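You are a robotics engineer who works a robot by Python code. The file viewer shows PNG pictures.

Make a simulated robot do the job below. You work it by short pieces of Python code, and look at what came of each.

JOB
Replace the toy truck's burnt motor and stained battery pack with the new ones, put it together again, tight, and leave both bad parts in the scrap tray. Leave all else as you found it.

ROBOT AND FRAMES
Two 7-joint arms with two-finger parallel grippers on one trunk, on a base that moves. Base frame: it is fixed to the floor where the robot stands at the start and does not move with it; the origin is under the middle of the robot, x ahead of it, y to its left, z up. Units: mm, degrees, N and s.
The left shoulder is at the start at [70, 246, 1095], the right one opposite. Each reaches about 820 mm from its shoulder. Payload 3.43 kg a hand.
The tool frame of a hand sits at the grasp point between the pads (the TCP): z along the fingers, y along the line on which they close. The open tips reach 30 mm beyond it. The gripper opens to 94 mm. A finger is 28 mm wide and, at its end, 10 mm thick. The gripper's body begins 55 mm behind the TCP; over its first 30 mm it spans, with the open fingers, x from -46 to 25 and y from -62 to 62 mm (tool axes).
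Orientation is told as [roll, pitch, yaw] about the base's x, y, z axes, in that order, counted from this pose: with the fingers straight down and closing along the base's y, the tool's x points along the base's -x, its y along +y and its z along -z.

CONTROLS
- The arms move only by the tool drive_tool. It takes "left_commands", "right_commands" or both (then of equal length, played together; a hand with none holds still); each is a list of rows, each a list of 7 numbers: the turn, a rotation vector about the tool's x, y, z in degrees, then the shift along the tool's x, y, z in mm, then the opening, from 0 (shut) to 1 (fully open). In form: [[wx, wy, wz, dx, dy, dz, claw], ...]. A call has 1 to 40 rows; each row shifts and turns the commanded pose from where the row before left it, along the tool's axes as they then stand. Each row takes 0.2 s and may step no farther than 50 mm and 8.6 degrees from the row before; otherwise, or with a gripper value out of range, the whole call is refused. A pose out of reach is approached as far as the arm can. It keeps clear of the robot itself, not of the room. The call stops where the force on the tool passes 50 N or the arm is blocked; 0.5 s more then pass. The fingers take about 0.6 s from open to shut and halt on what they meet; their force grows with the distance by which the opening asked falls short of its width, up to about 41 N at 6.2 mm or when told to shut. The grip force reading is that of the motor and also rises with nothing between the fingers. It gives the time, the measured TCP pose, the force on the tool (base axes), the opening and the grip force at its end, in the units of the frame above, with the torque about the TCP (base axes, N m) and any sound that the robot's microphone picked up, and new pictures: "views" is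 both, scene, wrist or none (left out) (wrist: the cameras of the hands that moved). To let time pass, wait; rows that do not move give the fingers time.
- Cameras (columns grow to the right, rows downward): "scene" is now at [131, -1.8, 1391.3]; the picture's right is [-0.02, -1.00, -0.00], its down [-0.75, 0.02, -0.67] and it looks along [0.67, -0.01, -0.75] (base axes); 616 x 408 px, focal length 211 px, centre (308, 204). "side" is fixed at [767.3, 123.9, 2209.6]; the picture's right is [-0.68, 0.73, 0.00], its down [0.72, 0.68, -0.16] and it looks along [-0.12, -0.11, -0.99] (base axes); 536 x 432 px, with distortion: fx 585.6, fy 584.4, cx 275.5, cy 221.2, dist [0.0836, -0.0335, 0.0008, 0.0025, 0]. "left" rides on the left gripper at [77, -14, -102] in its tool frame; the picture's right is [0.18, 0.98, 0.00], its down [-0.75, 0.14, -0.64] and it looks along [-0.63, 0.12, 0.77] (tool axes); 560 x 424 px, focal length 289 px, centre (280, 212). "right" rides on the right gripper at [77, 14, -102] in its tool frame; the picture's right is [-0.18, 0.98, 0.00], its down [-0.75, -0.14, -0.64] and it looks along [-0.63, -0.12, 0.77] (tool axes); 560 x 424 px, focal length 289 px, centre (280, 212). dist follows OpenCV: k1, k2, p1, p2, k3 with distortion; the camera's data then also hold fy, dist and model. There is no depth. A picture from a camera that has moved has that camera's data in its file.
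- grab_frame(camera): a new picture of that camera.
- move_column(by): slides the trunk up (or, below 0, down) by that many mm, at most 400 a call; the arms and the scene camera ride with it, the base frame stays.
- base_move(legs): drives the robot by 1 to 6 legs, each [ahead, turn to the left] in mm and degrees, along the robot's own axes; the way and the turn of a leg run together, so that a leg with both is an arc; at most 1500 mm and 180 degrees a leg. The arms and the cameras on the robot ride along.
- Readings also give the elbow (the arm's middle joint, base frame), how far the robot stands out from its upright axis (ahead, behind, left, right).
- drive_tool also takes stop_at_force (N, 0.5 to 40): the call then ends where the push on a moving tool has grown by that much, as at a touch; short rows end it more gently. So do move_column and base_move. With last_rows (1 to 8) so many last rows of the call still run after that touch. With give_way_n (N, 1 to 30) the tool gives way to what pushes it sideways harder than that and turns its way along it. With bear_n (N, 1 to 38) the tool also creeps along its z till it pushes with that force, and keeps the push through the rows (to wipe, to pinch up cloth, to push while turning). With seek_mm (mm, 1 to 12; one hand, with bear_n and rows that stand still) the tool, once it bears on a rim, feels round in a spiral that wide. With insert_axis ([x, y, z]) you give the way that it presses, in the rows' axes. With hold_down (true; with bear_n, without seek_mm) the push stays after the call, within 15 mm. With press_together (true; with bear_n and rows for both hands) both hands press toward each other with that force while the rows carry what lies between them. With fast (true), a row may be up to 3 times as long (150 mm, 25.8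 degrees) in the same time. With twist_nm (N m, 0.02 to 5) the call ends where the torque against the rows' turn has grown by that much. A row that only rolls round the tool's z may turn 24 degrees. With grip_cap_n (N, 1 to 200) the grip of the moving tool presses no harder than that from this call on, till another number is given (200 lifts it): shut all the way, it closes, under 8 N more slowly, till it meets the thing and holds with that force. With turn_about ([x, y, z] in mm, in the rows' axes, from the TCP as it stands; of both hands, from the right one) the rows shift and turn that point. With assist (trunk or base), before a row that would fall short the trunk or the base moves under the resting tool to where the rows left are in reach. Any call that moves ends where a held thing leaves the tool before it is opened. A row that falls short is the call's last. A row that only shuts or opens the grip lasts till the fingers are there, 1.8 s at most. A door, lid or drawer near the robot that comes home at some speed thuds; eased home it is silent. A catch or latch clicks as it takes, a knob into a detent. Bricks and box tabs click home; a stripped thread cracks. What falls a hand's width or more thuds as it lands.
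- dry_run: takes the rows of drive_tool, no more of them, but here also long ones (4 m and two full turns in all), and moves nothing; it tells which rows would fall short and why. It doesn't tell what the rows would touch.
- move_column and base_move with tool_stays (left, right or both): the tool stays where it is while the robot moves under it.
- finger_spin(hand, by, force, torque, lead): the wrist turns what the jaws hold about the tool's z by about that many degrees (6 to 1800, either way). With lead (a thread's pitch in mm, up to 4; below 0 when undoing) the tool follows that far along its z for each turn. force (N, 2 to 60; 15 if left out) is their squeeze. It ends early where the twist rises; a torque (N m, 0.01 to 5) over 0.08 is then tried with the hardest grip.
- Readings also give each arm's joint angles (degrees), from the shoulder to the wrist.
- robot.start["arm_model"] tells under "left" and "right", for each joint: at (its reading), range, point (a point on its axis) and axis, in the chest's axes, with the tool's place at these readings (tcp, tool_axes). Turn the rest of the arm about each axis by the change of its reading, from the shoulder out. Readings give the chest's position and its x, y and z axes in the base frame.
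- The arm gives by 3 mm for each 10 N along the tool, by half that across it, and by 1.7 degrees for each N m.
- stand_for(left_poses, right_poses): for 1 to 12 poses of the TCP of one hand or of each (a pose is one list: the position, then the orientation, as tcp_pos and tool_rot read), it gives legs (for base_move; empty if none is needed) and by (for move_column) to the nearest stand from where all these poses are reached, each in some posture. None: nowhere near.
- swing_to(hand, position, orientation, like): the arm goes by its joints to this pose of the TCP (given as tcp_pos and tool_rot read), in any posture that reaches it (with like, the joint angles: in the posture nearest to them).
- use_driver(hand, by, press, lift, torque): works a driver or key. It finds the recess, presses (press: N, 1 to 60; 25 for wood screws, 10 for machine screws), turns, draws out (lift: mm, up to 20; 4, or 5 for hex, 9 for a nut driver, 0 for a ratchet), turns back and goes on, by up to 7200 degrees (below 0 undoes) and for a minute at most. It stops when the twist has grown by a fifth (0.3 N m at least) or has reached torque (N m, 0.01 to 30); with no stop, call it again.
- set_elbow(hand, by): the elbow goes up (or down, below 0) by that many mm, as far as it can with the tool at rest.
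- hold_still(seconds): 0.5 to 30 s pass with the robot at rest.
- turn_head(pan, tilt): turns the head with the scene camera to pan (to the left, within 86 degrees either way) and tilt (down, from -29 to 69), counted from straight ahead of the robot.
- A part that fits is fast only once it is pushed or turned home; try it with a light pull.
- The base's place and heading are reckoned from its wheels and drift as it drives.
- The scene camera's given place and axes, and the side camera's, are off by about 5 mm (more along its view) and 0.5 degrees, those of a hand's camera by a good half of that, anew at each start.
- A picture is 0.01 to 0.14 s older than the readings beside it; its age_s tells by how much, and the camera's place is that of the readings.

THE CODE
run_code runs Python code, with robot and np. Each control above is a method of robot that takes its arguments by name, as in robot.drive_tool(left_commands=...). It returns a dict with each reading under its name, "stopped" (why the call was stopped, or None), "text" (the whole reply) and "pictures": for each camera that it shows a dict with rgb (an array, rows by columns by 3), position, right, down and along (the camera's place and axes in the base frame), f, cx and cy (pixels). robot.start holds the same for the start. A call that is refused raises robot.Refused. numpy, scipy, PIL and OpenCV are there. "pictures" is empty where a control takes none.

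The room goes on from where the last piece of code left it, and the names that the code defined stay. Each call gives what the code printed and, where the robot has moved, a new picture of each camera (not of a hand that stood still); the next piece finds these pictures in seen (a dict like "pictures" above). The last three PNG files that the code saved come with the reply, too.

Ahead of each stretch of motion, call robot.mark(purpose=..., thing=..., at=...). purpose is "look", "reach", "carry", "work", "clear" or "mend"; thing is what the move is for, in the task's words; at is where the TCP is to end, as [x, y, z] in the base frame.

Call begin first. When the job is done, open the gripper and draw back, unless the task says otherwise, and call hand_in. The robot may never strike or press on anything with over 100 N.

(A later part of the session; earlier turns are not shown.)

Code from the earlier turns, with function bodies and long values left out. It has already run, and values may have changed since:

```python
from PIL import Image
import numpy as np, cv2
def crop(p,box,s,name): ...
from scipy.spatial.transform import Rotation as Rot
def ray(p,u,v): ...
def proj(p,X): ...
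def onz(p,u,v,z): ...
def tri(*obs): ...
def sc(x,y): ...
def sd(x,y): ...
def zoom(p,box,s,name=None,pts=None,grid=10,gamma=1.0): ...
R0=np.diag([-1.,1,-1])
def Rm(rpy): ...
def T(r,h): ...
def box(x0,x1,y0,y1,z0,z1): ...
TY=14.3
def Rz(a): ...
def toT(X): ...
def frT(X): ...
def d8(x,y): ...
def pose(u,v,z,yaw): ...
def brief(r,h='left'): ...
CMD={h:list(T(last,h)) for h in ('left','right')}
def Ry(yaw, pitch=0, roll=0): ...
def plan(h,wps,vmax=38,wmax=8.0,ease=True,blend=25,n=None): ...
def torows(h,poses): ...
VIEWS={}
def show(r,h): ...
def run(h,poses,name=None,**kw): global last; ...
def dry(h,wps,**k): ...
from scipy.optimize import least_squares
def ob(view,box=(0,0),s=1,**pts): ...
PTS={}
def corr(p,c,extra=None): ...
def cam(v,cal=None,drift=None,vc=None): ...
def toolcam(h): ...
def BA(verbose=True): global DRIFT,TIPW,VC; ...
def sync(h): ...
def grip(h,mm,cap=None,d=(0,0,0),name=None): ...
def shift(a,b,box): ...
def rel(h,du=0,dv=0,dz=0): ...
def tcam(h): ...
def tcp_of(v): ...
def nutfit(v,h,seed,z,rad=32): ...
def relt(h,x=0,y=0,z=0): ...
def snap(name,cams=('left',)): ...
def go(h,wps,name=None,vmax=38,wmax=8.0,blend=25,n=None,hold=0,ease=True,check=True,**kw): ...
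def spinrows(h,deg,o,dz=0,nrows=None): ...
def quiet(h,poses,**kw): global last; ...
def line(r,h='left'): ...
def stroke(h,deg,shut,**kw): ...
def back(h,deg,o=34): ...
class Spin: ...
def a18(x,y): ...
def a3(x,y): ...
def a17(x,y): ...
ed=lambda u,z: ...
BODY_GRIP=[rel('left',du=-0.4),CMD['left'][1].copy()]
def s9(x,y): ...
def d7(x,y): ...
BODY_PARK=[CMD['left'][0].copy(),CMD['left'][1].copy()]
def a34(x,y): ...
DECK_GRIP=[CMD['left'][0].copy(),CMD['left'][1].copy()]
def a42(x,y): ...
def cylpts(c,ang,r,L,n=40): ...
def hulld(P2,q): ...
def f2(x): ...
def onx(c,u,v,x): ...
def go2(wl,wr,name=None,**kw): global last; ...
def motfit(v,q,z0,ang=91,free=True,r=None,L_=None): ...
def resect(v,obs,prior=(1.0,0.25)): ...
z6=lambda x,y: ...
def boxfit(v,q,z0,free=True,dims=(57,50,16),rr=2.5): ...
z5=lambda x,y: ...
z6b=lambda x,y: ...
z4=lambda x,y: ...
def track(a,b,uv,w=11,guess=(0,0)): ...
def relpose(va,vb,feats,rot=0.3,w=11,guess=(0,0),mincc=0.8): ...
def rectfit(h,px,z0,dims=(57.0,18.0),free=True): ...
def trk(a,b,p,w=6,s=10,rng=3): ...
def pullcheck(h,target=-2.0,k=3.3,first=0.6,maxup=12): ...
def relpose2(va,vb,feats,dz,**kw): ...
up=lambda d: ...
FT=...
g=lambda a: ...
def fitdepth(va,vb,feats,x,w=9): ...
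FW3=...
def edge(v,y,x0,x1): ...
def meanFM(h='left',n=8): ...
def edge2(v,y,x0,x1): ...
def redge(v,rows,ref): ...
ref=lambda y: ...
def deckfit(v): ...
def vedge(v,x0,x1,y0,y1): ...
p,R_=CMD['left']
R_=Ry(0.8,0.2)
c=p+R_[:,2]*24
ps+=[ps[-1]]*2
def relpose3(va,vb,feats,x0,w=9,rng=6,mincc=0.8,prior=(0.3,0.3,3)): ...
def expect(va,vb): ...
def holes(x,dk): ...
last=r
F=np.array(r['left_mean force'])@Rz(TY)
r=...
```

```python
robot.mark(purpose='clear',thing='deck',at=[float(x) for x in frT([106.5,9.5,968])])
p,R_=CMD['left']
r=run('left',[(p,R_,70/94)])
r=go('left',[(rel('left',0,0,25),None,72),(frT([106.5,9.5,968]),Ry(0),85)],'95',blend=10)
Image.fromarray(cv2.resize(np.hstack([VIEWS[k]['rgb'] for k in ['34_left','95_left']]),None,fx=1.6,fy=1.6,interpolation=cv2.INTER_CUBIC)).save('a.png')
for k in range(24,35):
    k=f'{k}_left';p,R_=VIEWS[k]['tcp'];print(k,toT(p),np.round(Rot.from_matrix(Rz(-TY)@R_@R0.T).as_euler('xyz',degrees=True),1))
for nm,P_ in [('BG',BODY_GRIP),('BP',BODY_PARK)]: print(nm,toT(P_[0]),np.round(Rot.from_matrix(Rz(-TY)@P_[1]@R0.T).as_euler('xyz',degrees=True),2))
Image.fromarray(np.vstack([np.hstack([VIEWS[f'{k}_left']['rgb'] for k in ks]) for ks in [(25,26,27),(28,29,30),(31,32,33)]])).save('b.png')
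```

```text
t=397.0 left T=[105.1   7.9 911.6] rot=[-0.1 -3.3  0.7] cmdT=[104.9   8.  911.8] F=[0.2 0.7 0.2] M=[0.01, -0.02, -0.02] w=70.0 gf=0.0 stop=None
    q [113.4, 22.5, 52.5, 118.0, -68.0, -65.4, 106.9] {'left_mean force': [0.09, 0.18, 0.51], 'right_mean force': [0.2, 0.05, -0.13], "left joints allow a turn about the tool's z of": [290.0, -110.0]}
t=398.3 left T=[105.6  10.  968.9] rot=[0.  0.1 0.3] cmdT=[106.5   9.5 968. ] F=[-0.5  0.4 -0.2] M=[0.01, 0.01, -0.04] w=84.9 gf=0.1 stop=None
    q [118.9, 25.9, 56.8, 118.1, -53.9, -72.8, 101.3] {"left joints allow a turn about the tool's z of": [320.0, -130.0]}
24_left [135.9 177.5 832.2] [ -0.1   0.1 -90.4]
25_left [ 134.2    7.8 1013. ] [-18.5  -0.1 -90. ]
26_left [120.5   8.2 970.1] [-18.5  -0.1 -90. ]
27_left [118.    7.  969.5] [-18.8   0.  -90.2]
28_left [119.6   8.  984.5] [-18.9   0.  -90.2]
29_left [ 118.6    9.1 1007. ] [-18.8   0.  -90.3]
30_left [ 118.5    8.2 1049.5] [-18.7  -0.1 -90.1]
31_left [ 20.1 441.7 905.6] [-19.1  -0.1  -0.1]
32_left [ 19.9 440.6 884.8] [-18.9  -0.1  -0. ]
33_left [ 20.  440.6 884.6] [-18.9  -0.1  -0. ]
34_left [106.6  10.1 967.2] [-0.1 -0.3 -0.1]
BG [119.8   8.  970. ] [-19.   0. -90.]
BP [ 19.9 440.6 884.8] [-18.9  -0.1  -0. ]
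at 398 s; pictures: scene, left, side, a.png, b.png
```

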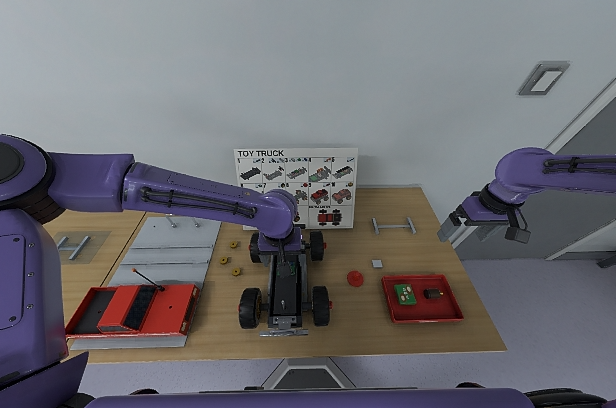

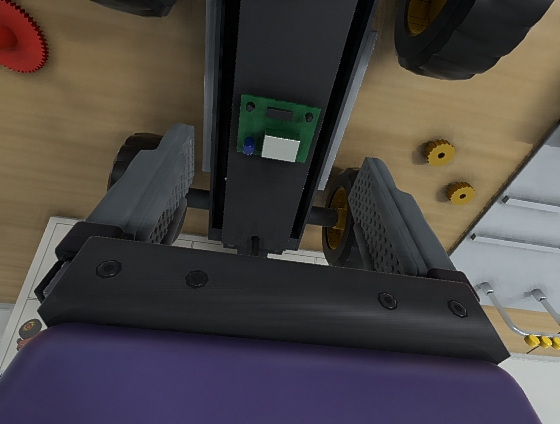

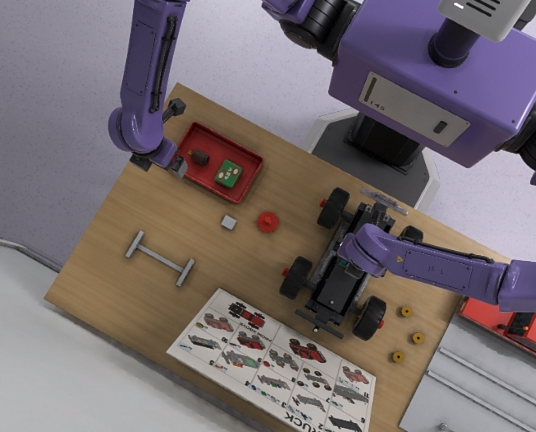

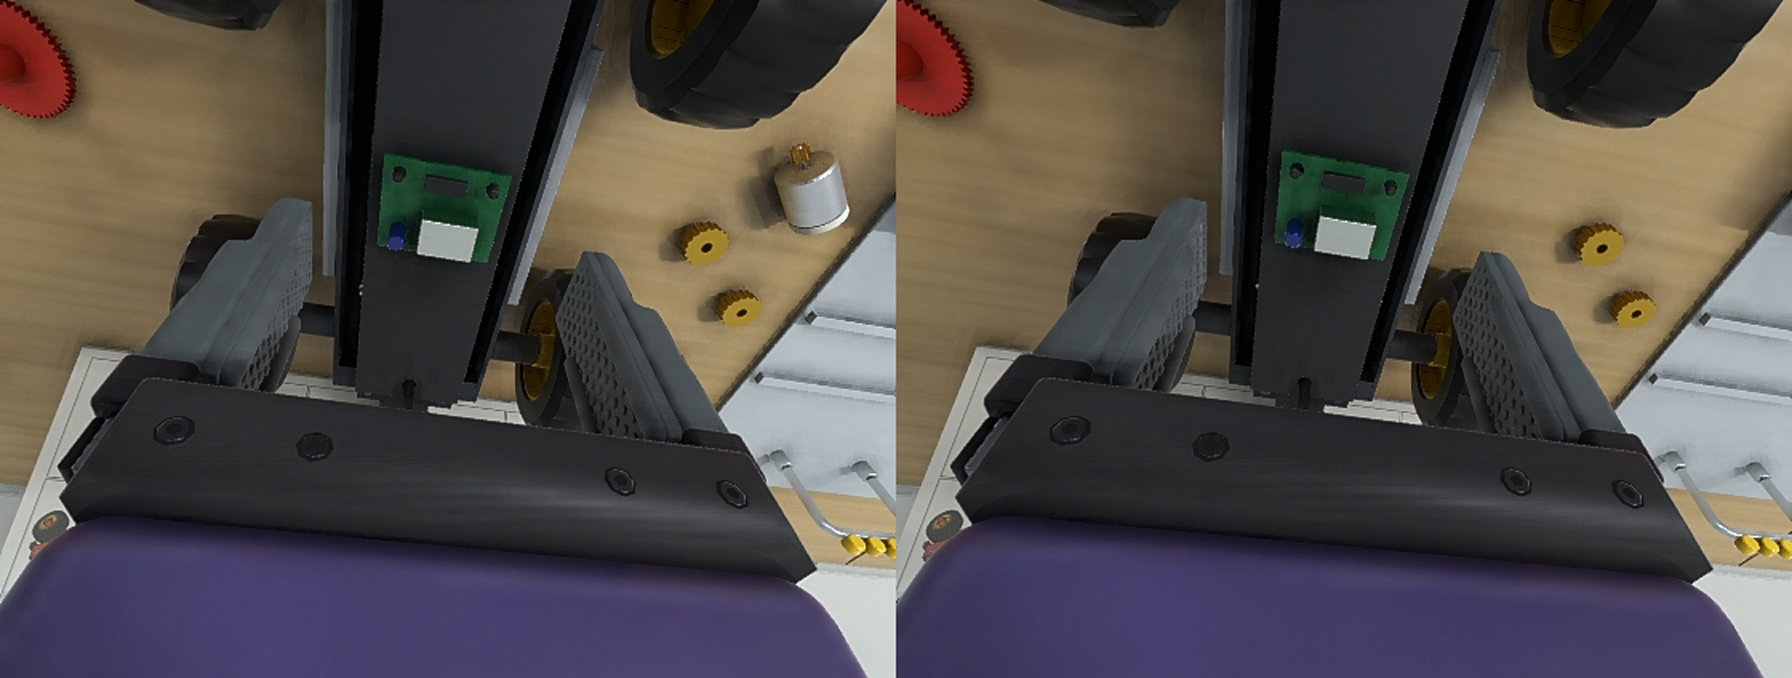

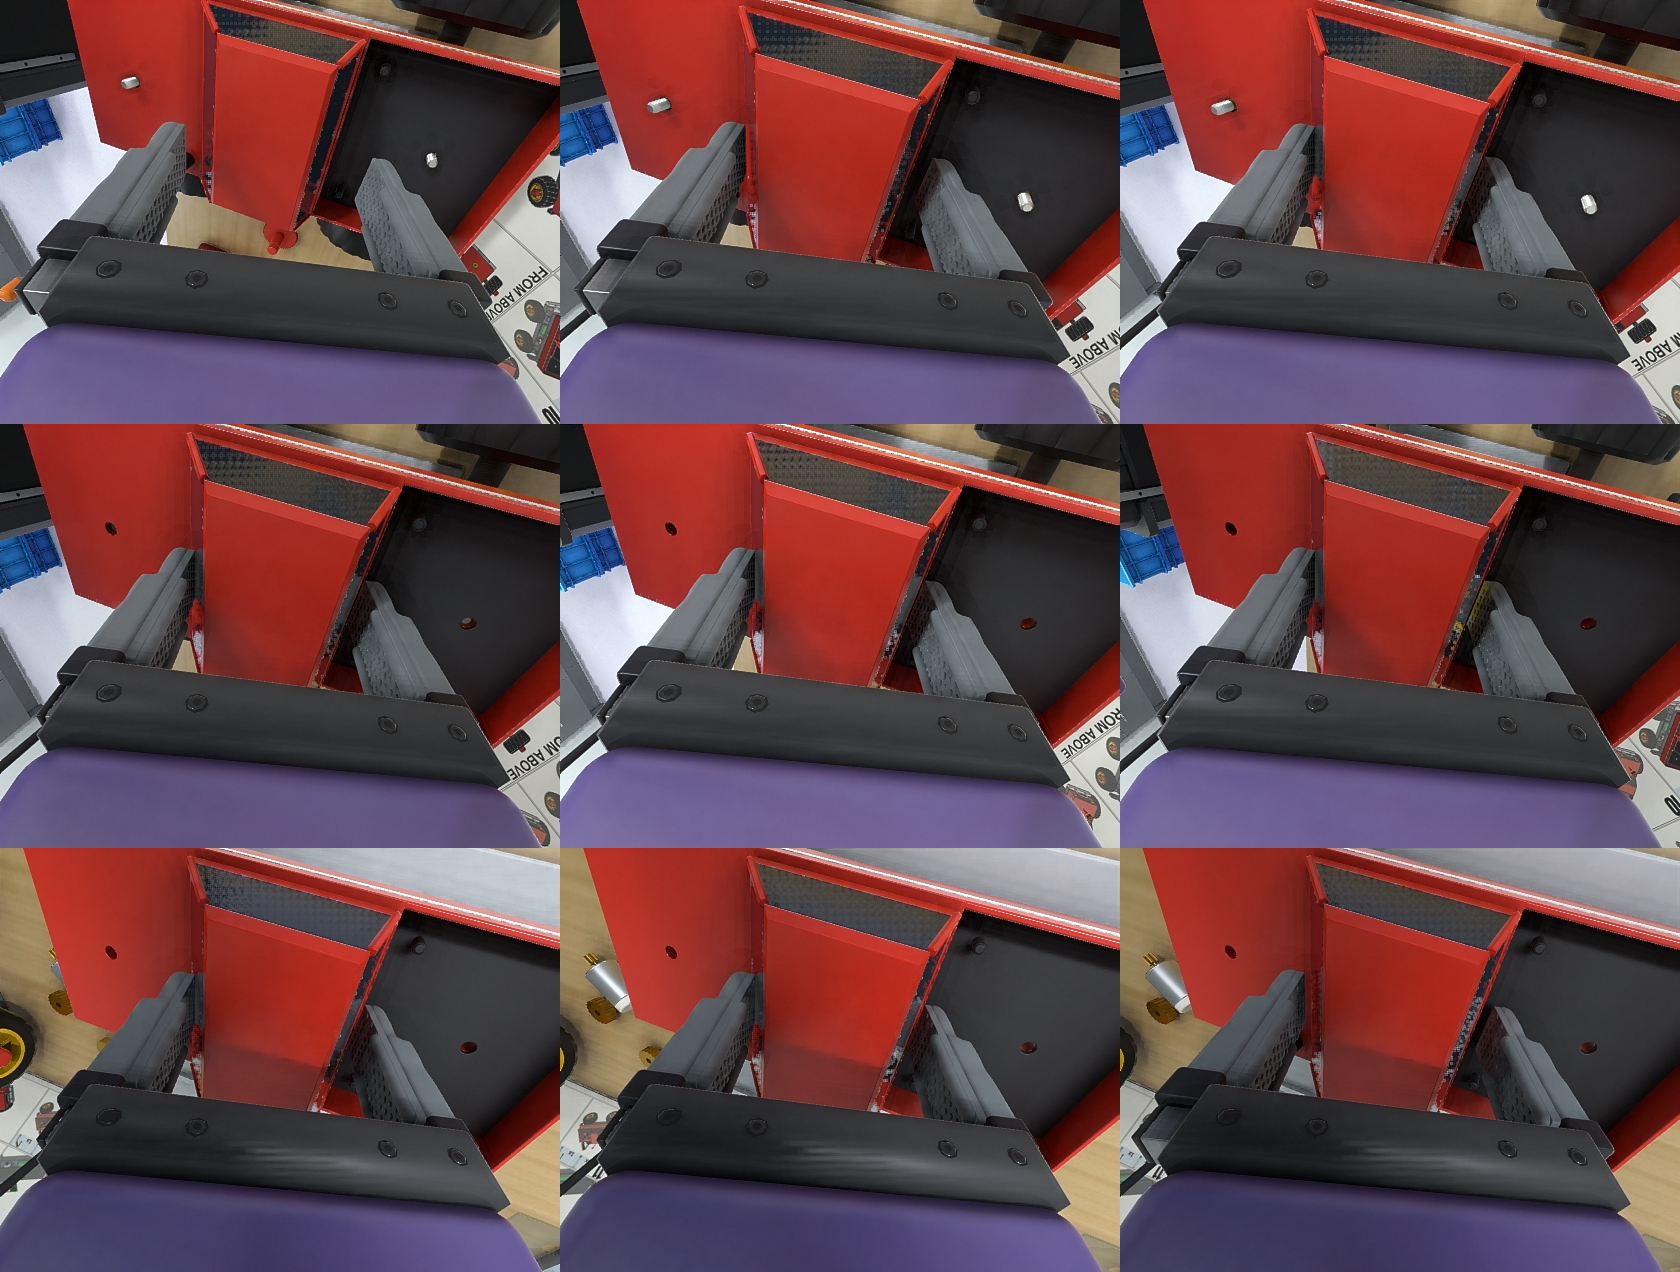

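```python
e=expect('34_left','95_left');print(np.round(e,2))
FT34=[(441,153,155),(462,194,155),(35,65,161),(44,35,161),(506,200,158),(474,236,158),(53,218,164)]
FW34=[(398,45,130),(420,72,94),(445,77,90),(160,10,88),(135,135,112),(338,200,110),(215,222,100),(299,237,100),(325,215,115),(200,200,115),(205,172,125),(322,188,125),(373,35,125)]
FD34=[(249,108,72),(308,119,72),(241,97,76),(319,110,76),(247,150,64),(263,140,62),(293,162,62),(255,241,78)]
for F_ in (FT34,FW34,FD34): relpose3('34_left','95_left',F_,e,w=8)
robot.mark(purpose='reach',thing='truck body',at=[float(x) for x in BODY_PARK[0]])
pB,RB=BODY_PARK;zB=RB[:,2];print(toT(pB-100*zB))
r=go('left',[(frT([110,150,1035]),Ry(0),94),(frT([50,390,1050]),Ry(0,0,-12),94),(pB-110*zB,RB,94),(pB-40*zB,RB,94)],'96',blend=30)
```

```text
[-0.9  0.1  1.7  0.1 -0.4  0.4]
[(441, 153, [2.4, -1.2], 0.98), (462, 194, [2.2, -1.0], 0.98), (35, 65, [0.2, -1.4], 0.96), (44, 35, [0.0, -1.8], 0.97), (506, 200, [2.6, -1.0], 0.98), (474, 236, [2.2, -0.8], 0.98), (53, 218, [0.6, -0.6], 0.98)]
 shift [0.53, 0.9, 0.9, 0.07, -0.29, 0.3] res [-0.  -0.1  0.1  0.  -0.1 -0.1  0.1  0.  -0.   0.  -0.   0.   0.   0. ]
[(398, 45, [3.0, -3.2], 0.99), (420, 72, [3.0, -3.4], 0.99), (445, 77, [3.8, -3.4], 1.0), (160, 10, [0.4, -3.6], 0.97), (135, 135, [1.0, -1.8], 0.99), (338, 200, [1.6, -1.0], 0.93), (215, 222, [0.8, -1.0], 0.97), (299, 237, [1.4, -1.0], 0.99), (325, 215, [1.6, -1.4], 0.93), (200, 200, [1.0, -1.4], 0.99), (205, 172, [1.4, -1.2], 0.9), (322, 188, [1.6, -0.8], 0.97), (373, 35, [2.6, -2.8], 0.87)]
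 shift [0.98, 0.19, 1.04, -0.2, -0.34, 0.23] res [-0.2  0.1  0.1  0.2 -0.3  0.2  0.  -0.1 -0.2 -0.   0.3 -0.1  0.3 -0.1  0.1  0.1  0.1  0.4  0.1  0.2 -0.3 -0.2  0.2 -0.4 -0.1 -0.5]
[(249, 108, [0.8, -3.4], 0.88), (308, 119, [1.8, -3.2], 0.88), (241, 97, [1.0, -3.2], 0.97), (319, 110, [1.6, -3.4], 0.91), (247, 150, [1.2, -2.4], 0.84), (263, 140, [1.4, -2.8], 0.99), (293, 162, [1.6, -2.4], 0.99), (255, 241, [1.0, -1.6], 0.93)]
 shift [1.18, 0.67, 1.07, 0.24, -0.24, 0.27] res [ 0.3  0.2 -0.1  0.  -0.1 -0.1  0.2  0.1 -0.1 -0.2 -0.1 -0.  -0.  -0.2  0.1  0.1]
[ 19.7 473.  979.4]
t=402.2 left T=[ 17.5 454.1 922.9] rot=[-18.9  -0.2   0. ] cmdT=[ 19.8 453.6 922.6] F=[-0.1  0.  -0.3] M=[-0.03, 0.03, -0.01] w=92.5 gf=0.1 stop=None
    q [143.1, 131.1, 47.6, 111.1, -50.5, -133.6, 43.8] {"left joints allow a turn about the tool's z of": [230.0, -150.0]}
at 402 s; pictures: scene, left, side
```

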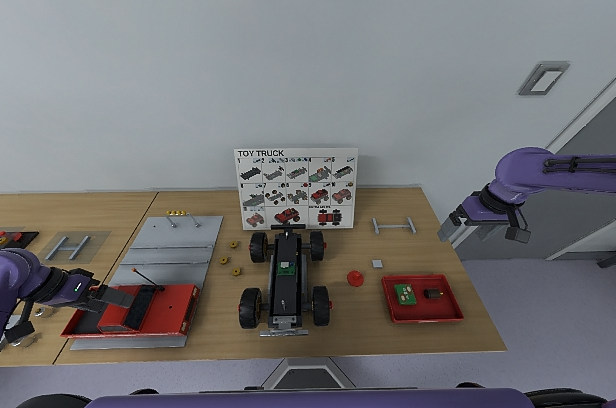

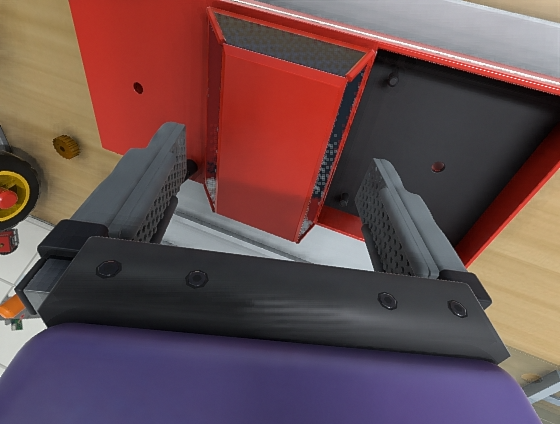

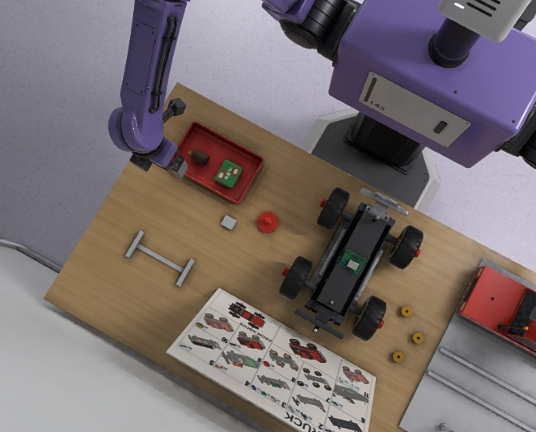

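```python
print([(j['range']) for j in robot.start['arm_model']['left']['joints']] if 'joints' in robot.start['arm_model']['left'] else robot.start['arm_model']['left'].keys())
pB_,RB_=VIEWS['33_left']['tcp'];t=tcam('left')
def depth_on(v,u,w,z):  # tool depth of the picture point lying on the world height z
    X=onz(VIEWS[v],u,w,z);p_,R_=VIEWS[v]['tcp'];return float((R_.T@(X-p_))[2])
FB=[(111,104,depth_on('33_left',111,104,935-85)),(468,199,depth_on('33_left',468,199,910.5-85)),(418,97,depth_on('33_left',418,97,915-85)),(204,57,depth_on('33_left',204,57,974-85)),(367,103,depth_on('33_left',367,103,974-85)),(192,12,depth_on('33_left',192,12,935-85)),(401,63,depth_on('33_left',401,63,935-85))]
print(np.round(FB,1))
e=expect('33_left','96_left');print(np.round(e,2))
x=relpose3('33_left','96_left',FB,e,w=8,rng=8,mincc=0.7)
```

```text
dict_keys(['at', 'range', 'point', 'axis', 'slides', 'tcp', 'tool_axes'])
[[111.  104.   71.2]
 [468.  199.   25.6]
 [418.   97.   37.3]
 [204.   57.    7.2]
 [367.  103.  -11.3]
 [192.   12.   53.3]
 [401.   63.   23.2]]
[-2.3 -0.4 40.6 -0.   0.1 -0. ]
[(111, 104, [1.8, 1.4], 0.98), (468, 199, [3.2, 2.2], 0.86), (418, 97, [2.4, 1.4], 0.85), (204, 57, [2.0, 2.4], 0.82), (367, 103, [4.2, 3.4], 0.85), (192, 12, [3.4, 1.6], 0.91), (401, 63, [4.0, 1.8], 0.93)]
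 shift [-2.68, 1.25, 38.99, -0.07, 0.31, -0.07] res [-0.   0.   0.1 -0.1  1.1  0.4  1.   0.1 -0.2 -0.4 -1.  -0.1 -0.2  0.2]
at 402 s; pictures: none, as the robot has not moved
```

```python
print(robot.start['arm_model']['left']['range'])
r=go('left',[(relt('left',-2.2,1.0,12),None,94),(relt('left',-2.2,1.0,39.5),None,94)],'97',n=10,blend=5,ease=False,stop_at_force=4)
x=relpose3('33_left','97_left',FB,np.zeros(6),w=8,rng=6,mincc=0.7)
```

```text
[[-66.0, 170.0], [-23.0, 147.0], [-147.0, 147.0], [2.0, 144.0], [-164.0, 164.0], [-164.0, 164.0], [-172.0, 172.0]]
t=404.7 left T=[ 20.9 441.  882.3] rot=[-18.9  -0.2   0. ] cmdT=[ 22.1 441.8 885. ] F=[ 0.2 -0.3  0.3] M=[-0.0, 0.02, -0.05] w=92.5 gf=0.0 stop=None
    q [143.5, 133.2, 41.9, 110.6, -59.3, -125.7, 37.8] {"left joints allow a turn about the tool's z of": [220.0, -150.0]}
[(111, 104, [-0.4, 1.2], 0.97), (468, 199, [1.2, 2.0], 0.98), (418, 97, [1.0, 2.0], 0.98), (204, 57, [-1.2, 2.2], 0.85), (367, 103, [0.2, 3.2], 0.87), (192, 12, [-0.6, 1.2], 0.87), (401, 63, [0.8, 2.0], 0.98)]
 shift [-0.43, -0.07, -1.33, -0.16, 0.15, -0.04] res [-0.1 -0.  -0.   0.2 -0.  -0.2  0.1  0.1 -0.  -0.1 -0.   0.   0.  -0.1]
at 405 s; pictures: scene, left, side
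```

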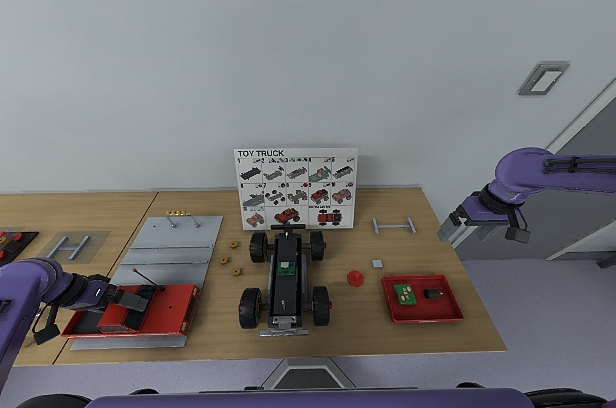

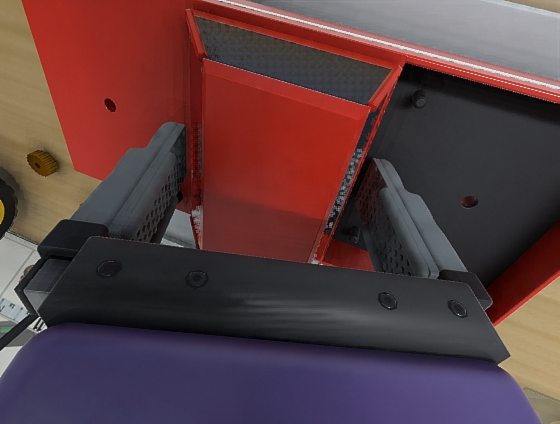

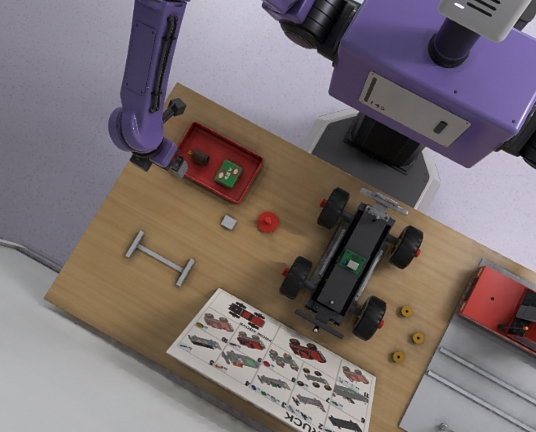

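```python
p=relt('left',-0.4,0,-1.3);R_=CMD['left'][1]
r=run('left',[(p,R_,1.0),(p,R_,0)],'98',grip_cap_n=25)
x=relpose3('32_left','98_left',FB,np.zeros(6),w=8,rng=6,mincc=0.7)
assert 81<r['left_gripper_width']<86
robot.mark(purpose='carry',thing='truck body',at=[float(x) for x in BODY_GRIP[0]])
RG=BODY_GRIP[1]
def Rbody(rot): return Rz(rot)@RG       # the body turned by rot about the vertical from its seat
print(np.round(Rot.from_matrix(Rbody(90)@R_.T).as_rotvec(degrees=True),2))
wps=[(rel('left',0,0,25),None,None),(frT([22,442,965]),Rbody(90),None),(frT([40,400,1025]),Rbody(82),None),(frT([110,170,1058]),Rbody(25),None),(frT([119.5,8,1050]),RG,None)]
ps=plan('left',wps,vmax=30,wmax=6,blend=25,n=None,ease=True)
print(len(ps),robot.dry_run(left_commands=torows('left',ps))['text'][:600])
```

```text
t=406.0 left T=[ 20.7 441.3 884.3] rot=[-18.9  -0.2   0. ] cmdT=[ 22.5 442.2 886.2] F=[-0.4  0.3  0.1] M=[-0.02, -0.0, 0.02] w=84.3 gf=23.6 stop=None
    q [143.3, 132.9, 42.1, 110.6, -59.0, -125.7, 37.9] {"left joints allow a turn about the tool's z of": [220.0, -150.0]}
[(111, 104, [-0.6, 0.0], 0.97), (468, 199, [0.8, 1.0], 0.94), (418, 97, [0.8, 0.8], 0.96), (204, 57, [-1.0, 1.0], 0.93), (367, 103, [0.4, 1.8], 0.94), (192, 12, [-0.8, 0.2], 0.72), (401, 63, [0.4, 1.0], 0.97)]
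 shift [-0.15, -0.1, -0.87, -0.05, 0.22, -0.0] res [-0.1  0.3 -0.1  0.1 -0.1 -0.   0.1  0.  -0.2 -0.   0.1 -0.1  0.3 -0.2]
[-0.1  0.1 -0. ]
22 every row is in reach
at 406 s; pictures: scene, left, side
```

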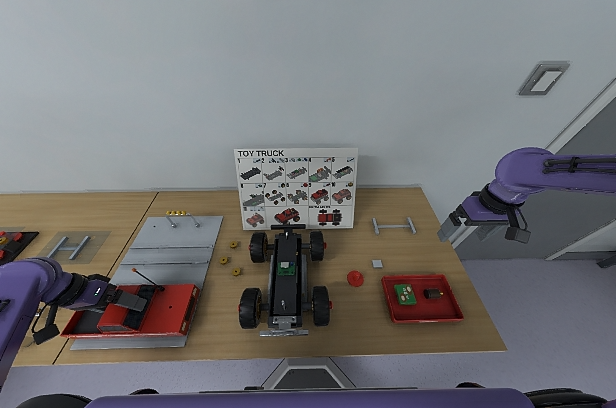

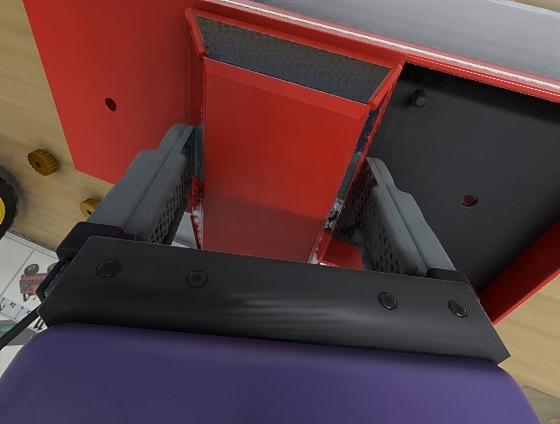

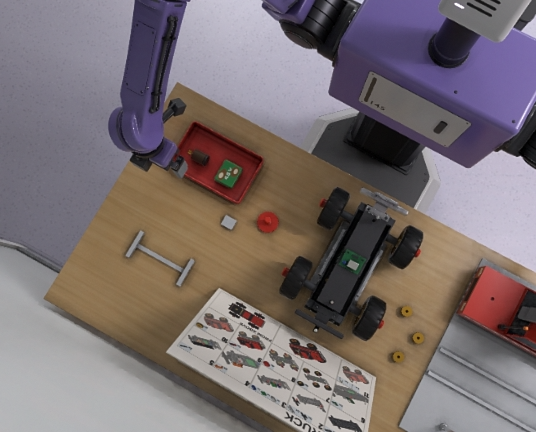

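```python
print(toT(np.array(last['left_elbow'])))
r=run('left',ps,'99')
print(toT(np.array(last['left_elbow'])))
x=relpose3('30_left','99_left',FB,np.zeros(6),w=8,rng=6,mincc=0.7)
Image.fromarray(cv2.resize(np.hstack([VIEWS[k]['rgb'] for k in ['30_left','99_left']]),None,fx=1.6,fy=1.6,interpolation=cv2.INTER_CUBIC)).save('a.png')
```

```text
[-306.1  424.1 1033.4]
t=410.9 left T=[ 119.2    9.4 1049.9] rot=[-19.1  -0.1 -89.4] cmdT=[ 119.5    8.  1050. ] F=[ 0.8  0.5 -0.5] M=[-0.03, -0.02, 0.02] w=84.3 gf=23.6 stop=None
    q [118.0, 26.0, 65.1, 102.0, -19.1, -98.6, 4.5] {"left joints allow a turn about the tool's z of": [230.0, -220.0]}
[  30.8  299.6 1304.7]
[(111, 104, [-0.2, -0.4], 0.98), (468, 199, [1.0, 1.0], 0.87), (418, 97, [1.0, 1.0], 0.93), (204, 57, [-0.8, 1.0], 0.96), (367, 103, [0.2, 2.2], 0.88), (192, 12, [-0.6, -0.2], 0.93), (401, 63, [1.0, 1.0], 0.98)]
 shift [-0.19, -0.1, -0.76, -0.15, 0.4, 0.02] res [-0.1  0.2 -0.1  0.2  0.1 -0.2 -0.   0.1  0.  -0.   0.2 -0.  -0.  -0.1]
at 411 s; pictures: scene, left, side, a.png
```

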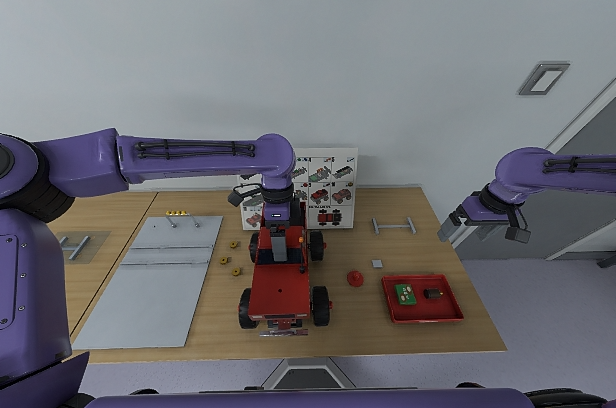

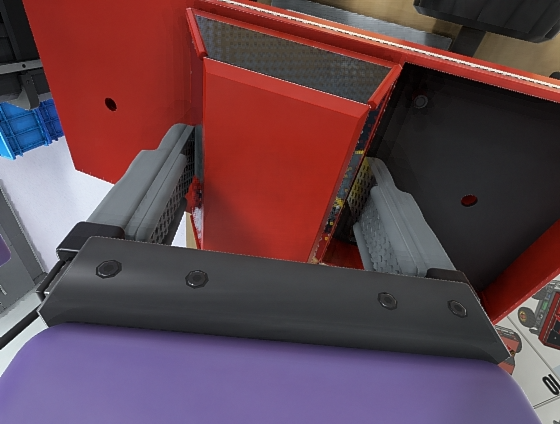

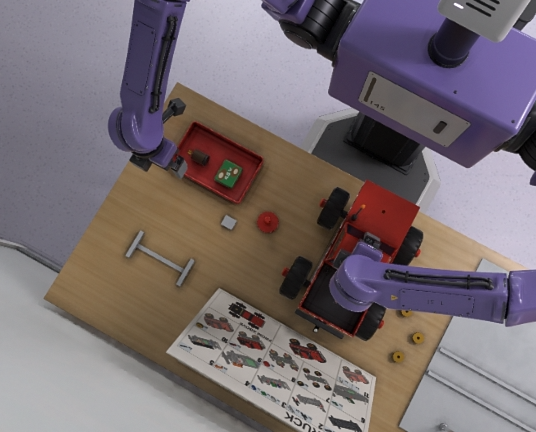

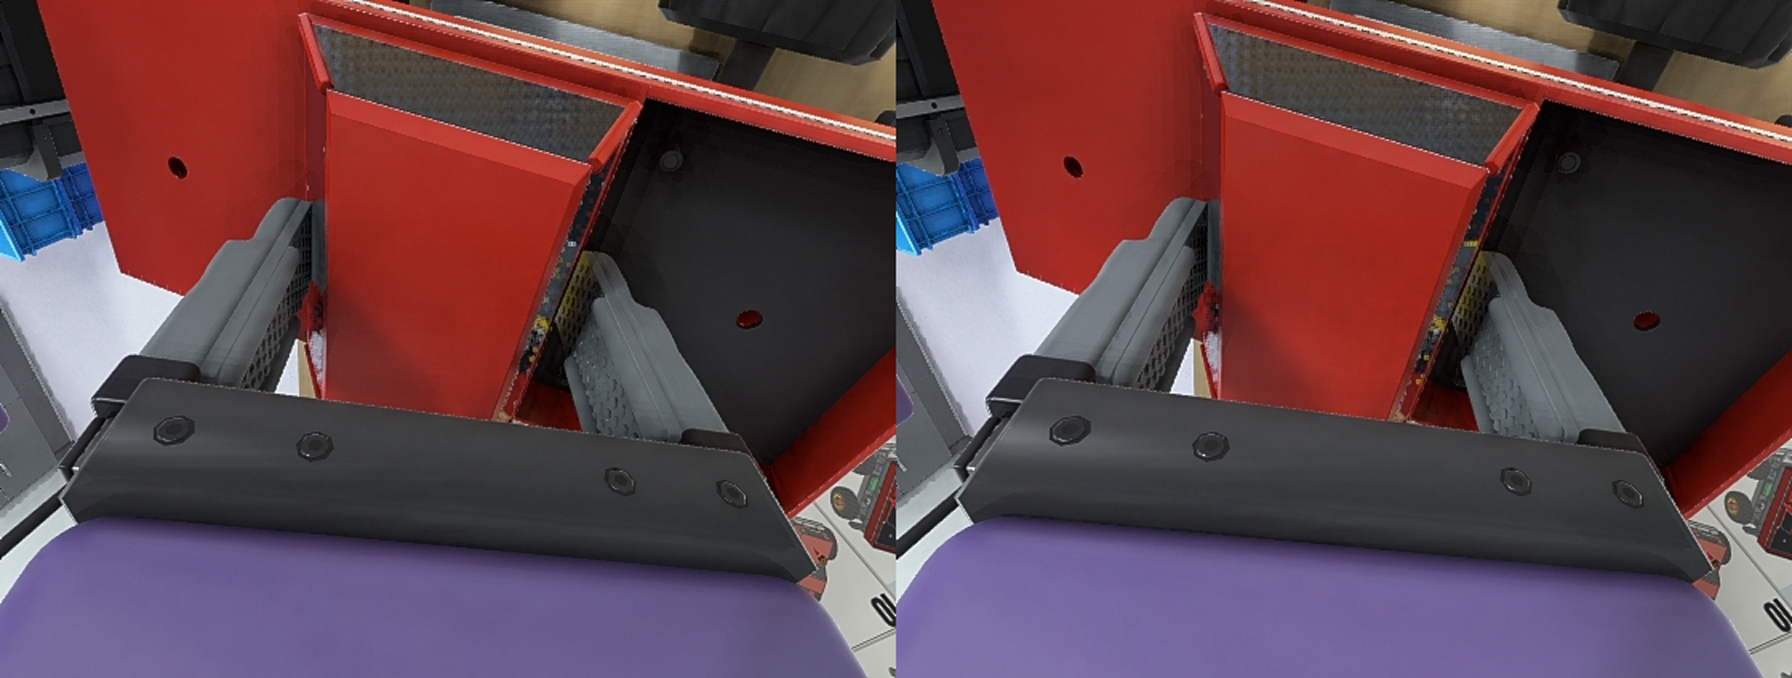

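```python
ks=['26_left','27_left','28_left','29_left','30_left','99_left']
Image.fromarray(np.vstack([zoom(VIEWS[k],(260,0,560,75),4,gamma=0.55,grid=20) for k in ks])).save('a.png')
Image.fromarray(np.hstack([zoom(VIEWS[k],(480,280,560,424),3.7,gamma=0.9,grid=20) for k in ks])).save('b.png')
Image.fromarray(np.hstack([zoom(VIEWS[k],(0,0,80,320),3.6,gamma=0.6,grid=20) for k in ks])).save('c.png')
```

```text
at 411 s; pictures: a.png, b.png, c.png
```

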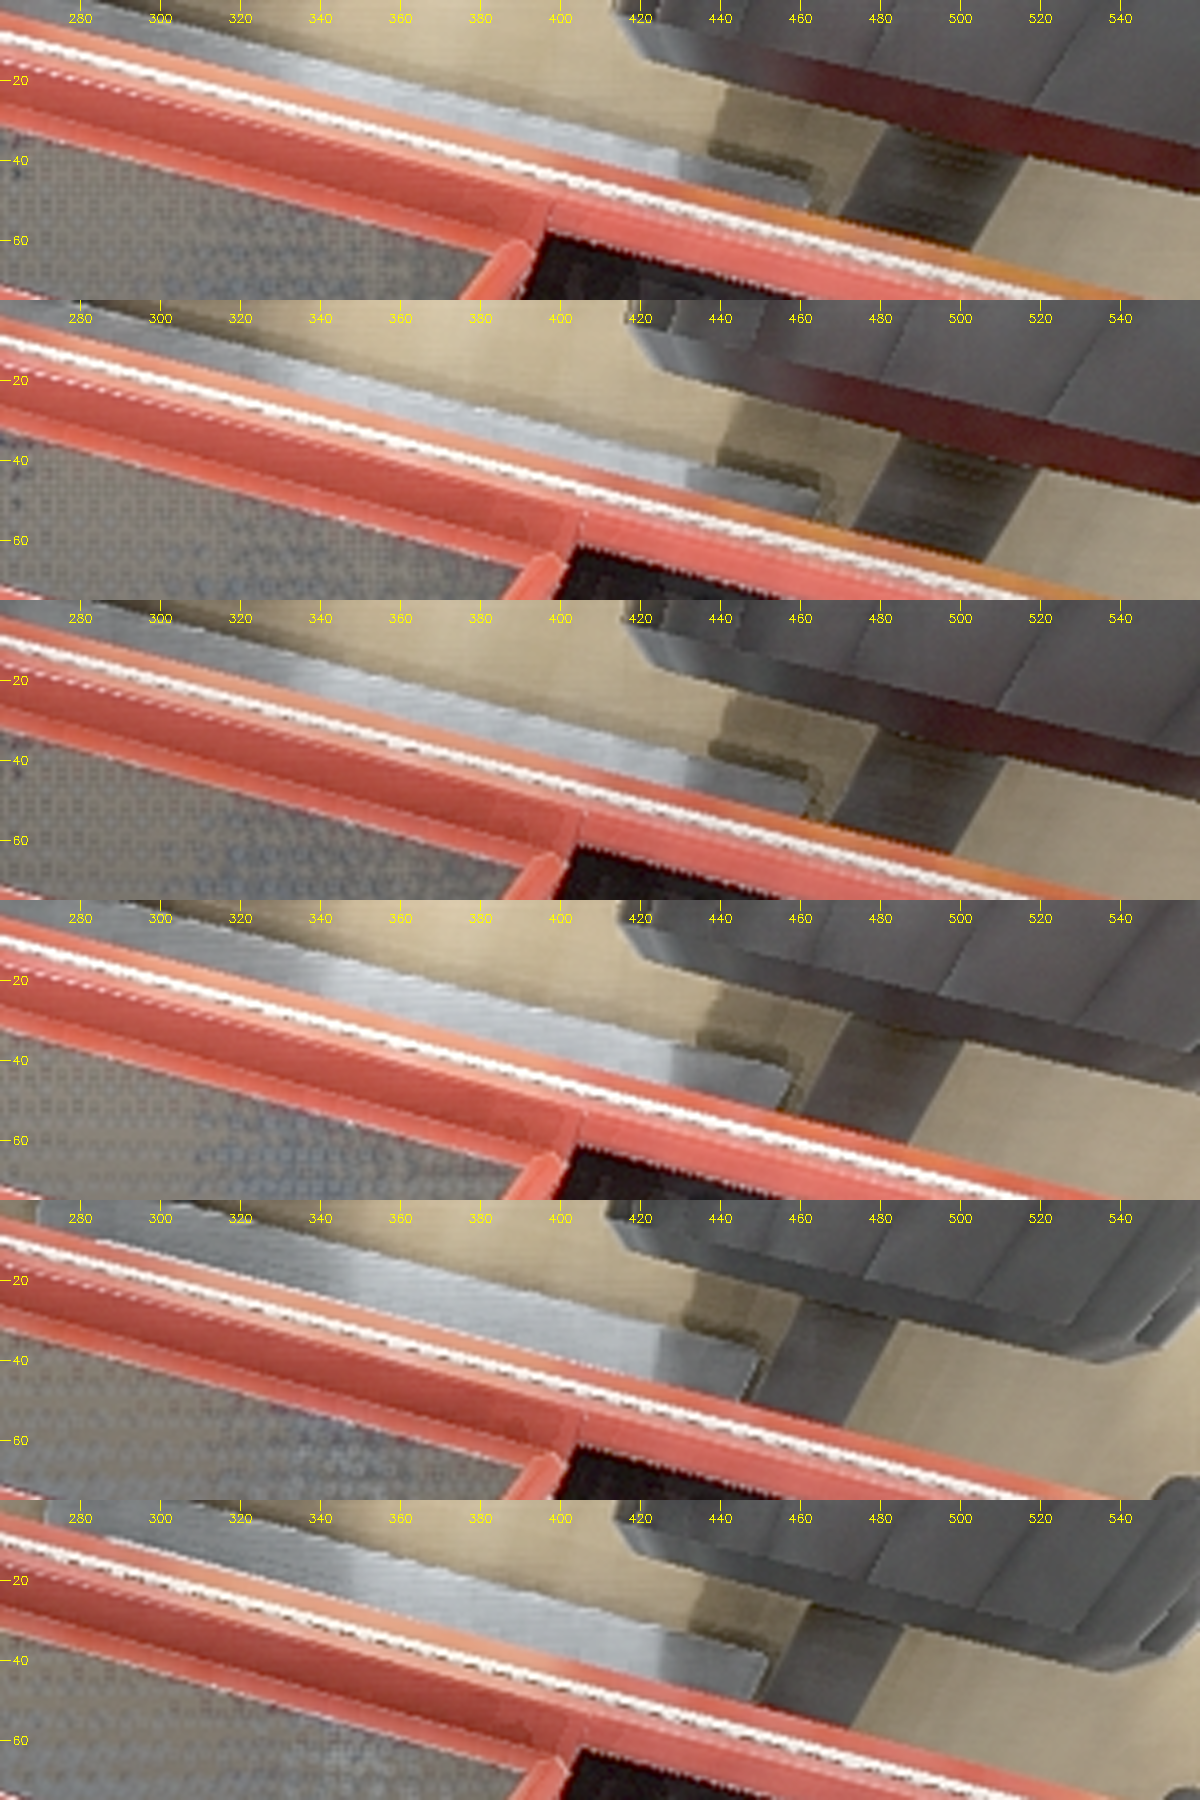

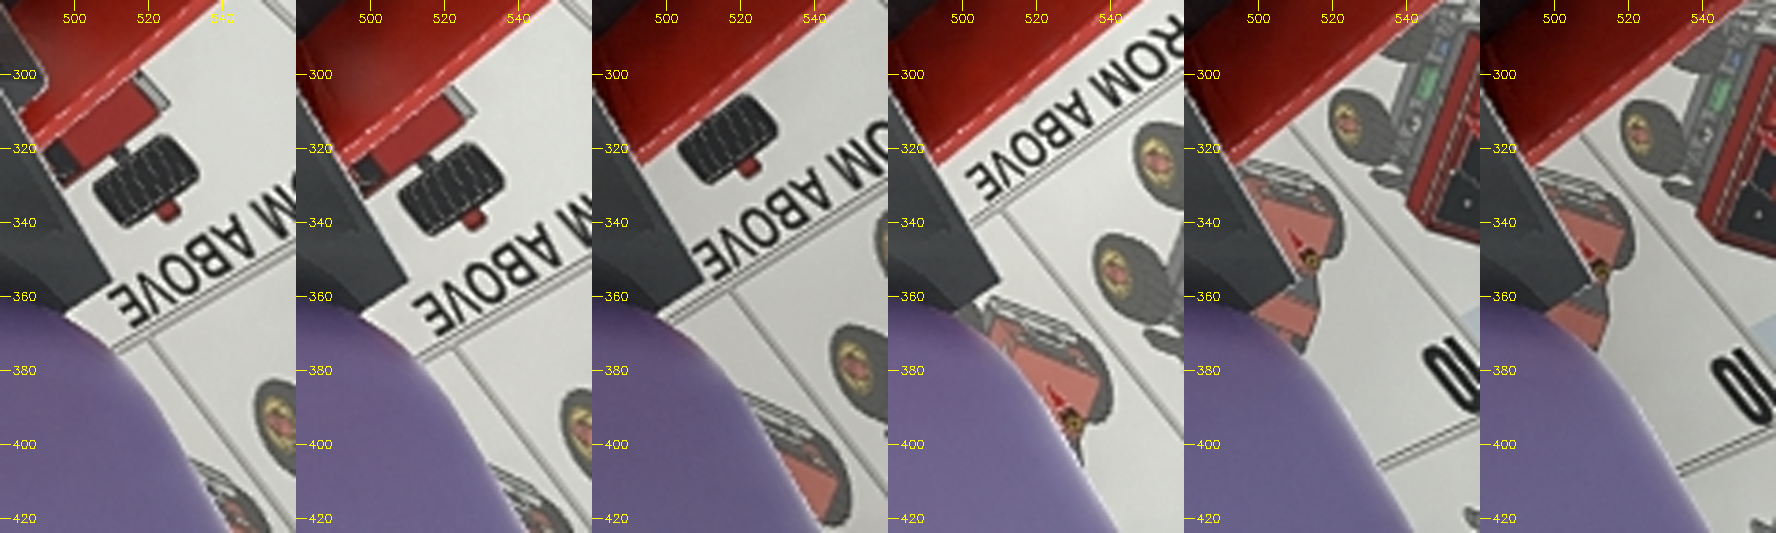

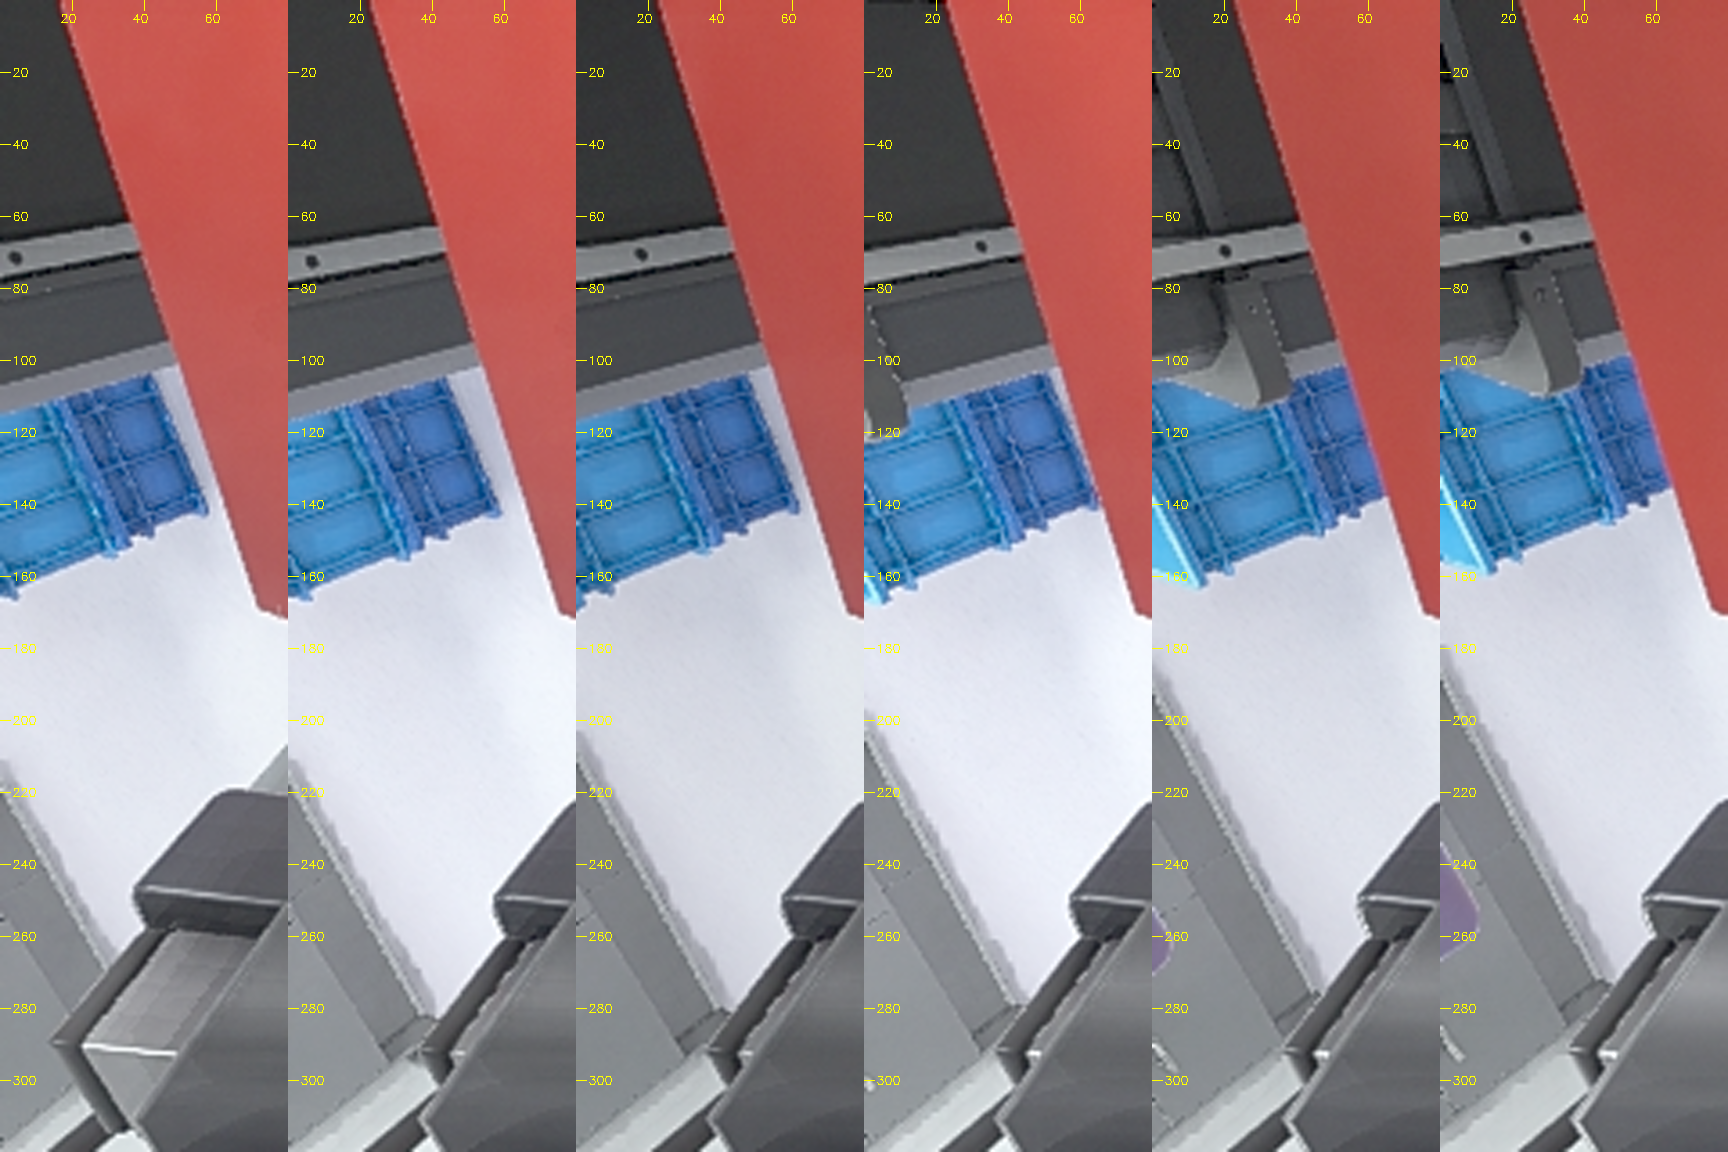

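```python
tl=tcam('left')
def camof(pose):
    p,R_=pose;d=dict(tl);d['position']=p+R_@np.array(tl['position'])
    for k in('right','down','along'): d[k]=R_@np.array(tl[k])
    return d
GRAY={}
def gray(v):
    if v not in GRAY: GRAY[v]=(cv2.cvtColor(VIEWS[v]['rgb'],cv2.COLOR_RGB2GRAY).astype(np.float32)/255)**0.6
    return GRAY[v]
def match(va,Pa,vb,Pb,X,nrm,w=7,rng=4):
    ca,cb=camof(Pa),camof(Pb);nrm=np.array(nrm,float)
    c=proj(cb,X[None])[0];c0=proj(ca,X[None])[0]
    if not(2<c[0]<558 and 2<c[1]<422): return None
    e1=np.cross(nrm,[.3,.5,.8]);e1/=np.linalg.norm(e1);e2=np.cross(nrm,e1);d=np.linalg.norm(X-Pa[0])*0.02
    Q=np.array([X+d*(a*e1+b*e2) for a,b in[(-1,-1),(1,-1),(1,1),(-1,1)]])
    H=cv2.getPerspectiveTransform(proj(cb,Q).astype(np.float32),proj(ca,Q).astype(np.float32));s=5
    g_=np.arange(-w*s,w*s+1)/s;gx,gy=np.meshgrid(c[0]+g_,c[1]+g_)
    pa=cv2.perspectiveTransform(np.dstack([gx,gy]).astype(np.float32),H);Tm=cv2.remap(gray(va),pa[...,0]-.5,pa[...,1]-.5,cv2.INTER_CUBIC,borderMode=cv2.BORDER_REPLICATE)
    g_=np.arange(-(w+rng)*s,(w+rng)*s+1)/s;gx,gy=np.meshgrid(c[0]+g_,c[1]+g_)
    S=cv2.remap(gray(vb),(gx-.5).astype(np.float32),(gy-.5).astype(np.float32),cv2.INTER_CUBIC,borderMode=cv2.BORDER_REPLICATE)
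    _,cc,_,l=cv2.minMaxLoc(cv2.matchTemplate(S,Tm,cv2.TM_CCOEFF_NORMED));return c+np.array(l)/s-rng,cc
def onplane(c,u,v,P0,n):
    o,d=ray(c,u,v);return o+d*np.dot(P0-o,n)/np.dot(d,n)
print({k:toT(PTS[k]) for k in['c1','c2','c3','c4','cardBL','cardBR']})
C=np.array([PTS[k] for k in['c1','c2','c3','c4','cardBL','cardBR']]);cn=np.linalg.svd(C-C.mean(0))[2][2];print(cn@Rz(TY),np.round((C-C.mean(0))@cn,1))
W=lambda k:camof(VIEWS[k]['tcp'])
for nm,obs in dict(corner=[('27_left',424,16),('30_left',418,12)],B=[('27_left',522,29),('30_left',476,20)],step=[('27_left',465,48),('30_left',449,38)],hub=[('27_left',558,397),('30_left',524,313)],crate=[('27_left',33,155),('30_left',47,147)]).items():
    X,e=tri(*[(W(k),u,v) for k,u,v in obs]);print(nm,toT(X),np.round(e,2))
print(toT(onplane(W('27_left'),558,397,C.mean(0),cn)), proj(W('27_left'),np.array([W('27_left')['position']-[0,0,100]])))
```

```text
{'c1': array([-64.3, 280.2, 797.7]), 'c2': array([-64.4, 579.3, 799.3]), 'c3': array([371.3, 577.2, 807.5]), 'c4': array([373.9, 281.5, 805. ]), 'cardBL': array([304.3, 188. , 804.7]), 'cardBR': array([ 305.9, -232.3,  802. ])}
[ 0.  0. -1.] [ 0.1 -0.  -0.3  0.8 -0.6 -0. ]
corner [159.3  79.2 786.9] [0.7 0.7]
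B [184.9  84.4 917.1] [0.2 0.2]
step [195.2  66.5 794.5] [0.2 0.2]
hub [ 362.6 -129.8  906.5] [0.8 0.8]
crate [-1234.7  -791.4   233.6] [2.3 2.3]
[ 501.6 -263.2  805.4] [[398.5   1.1]]
at 411 s; pictures: none, as the robot has not moved
```

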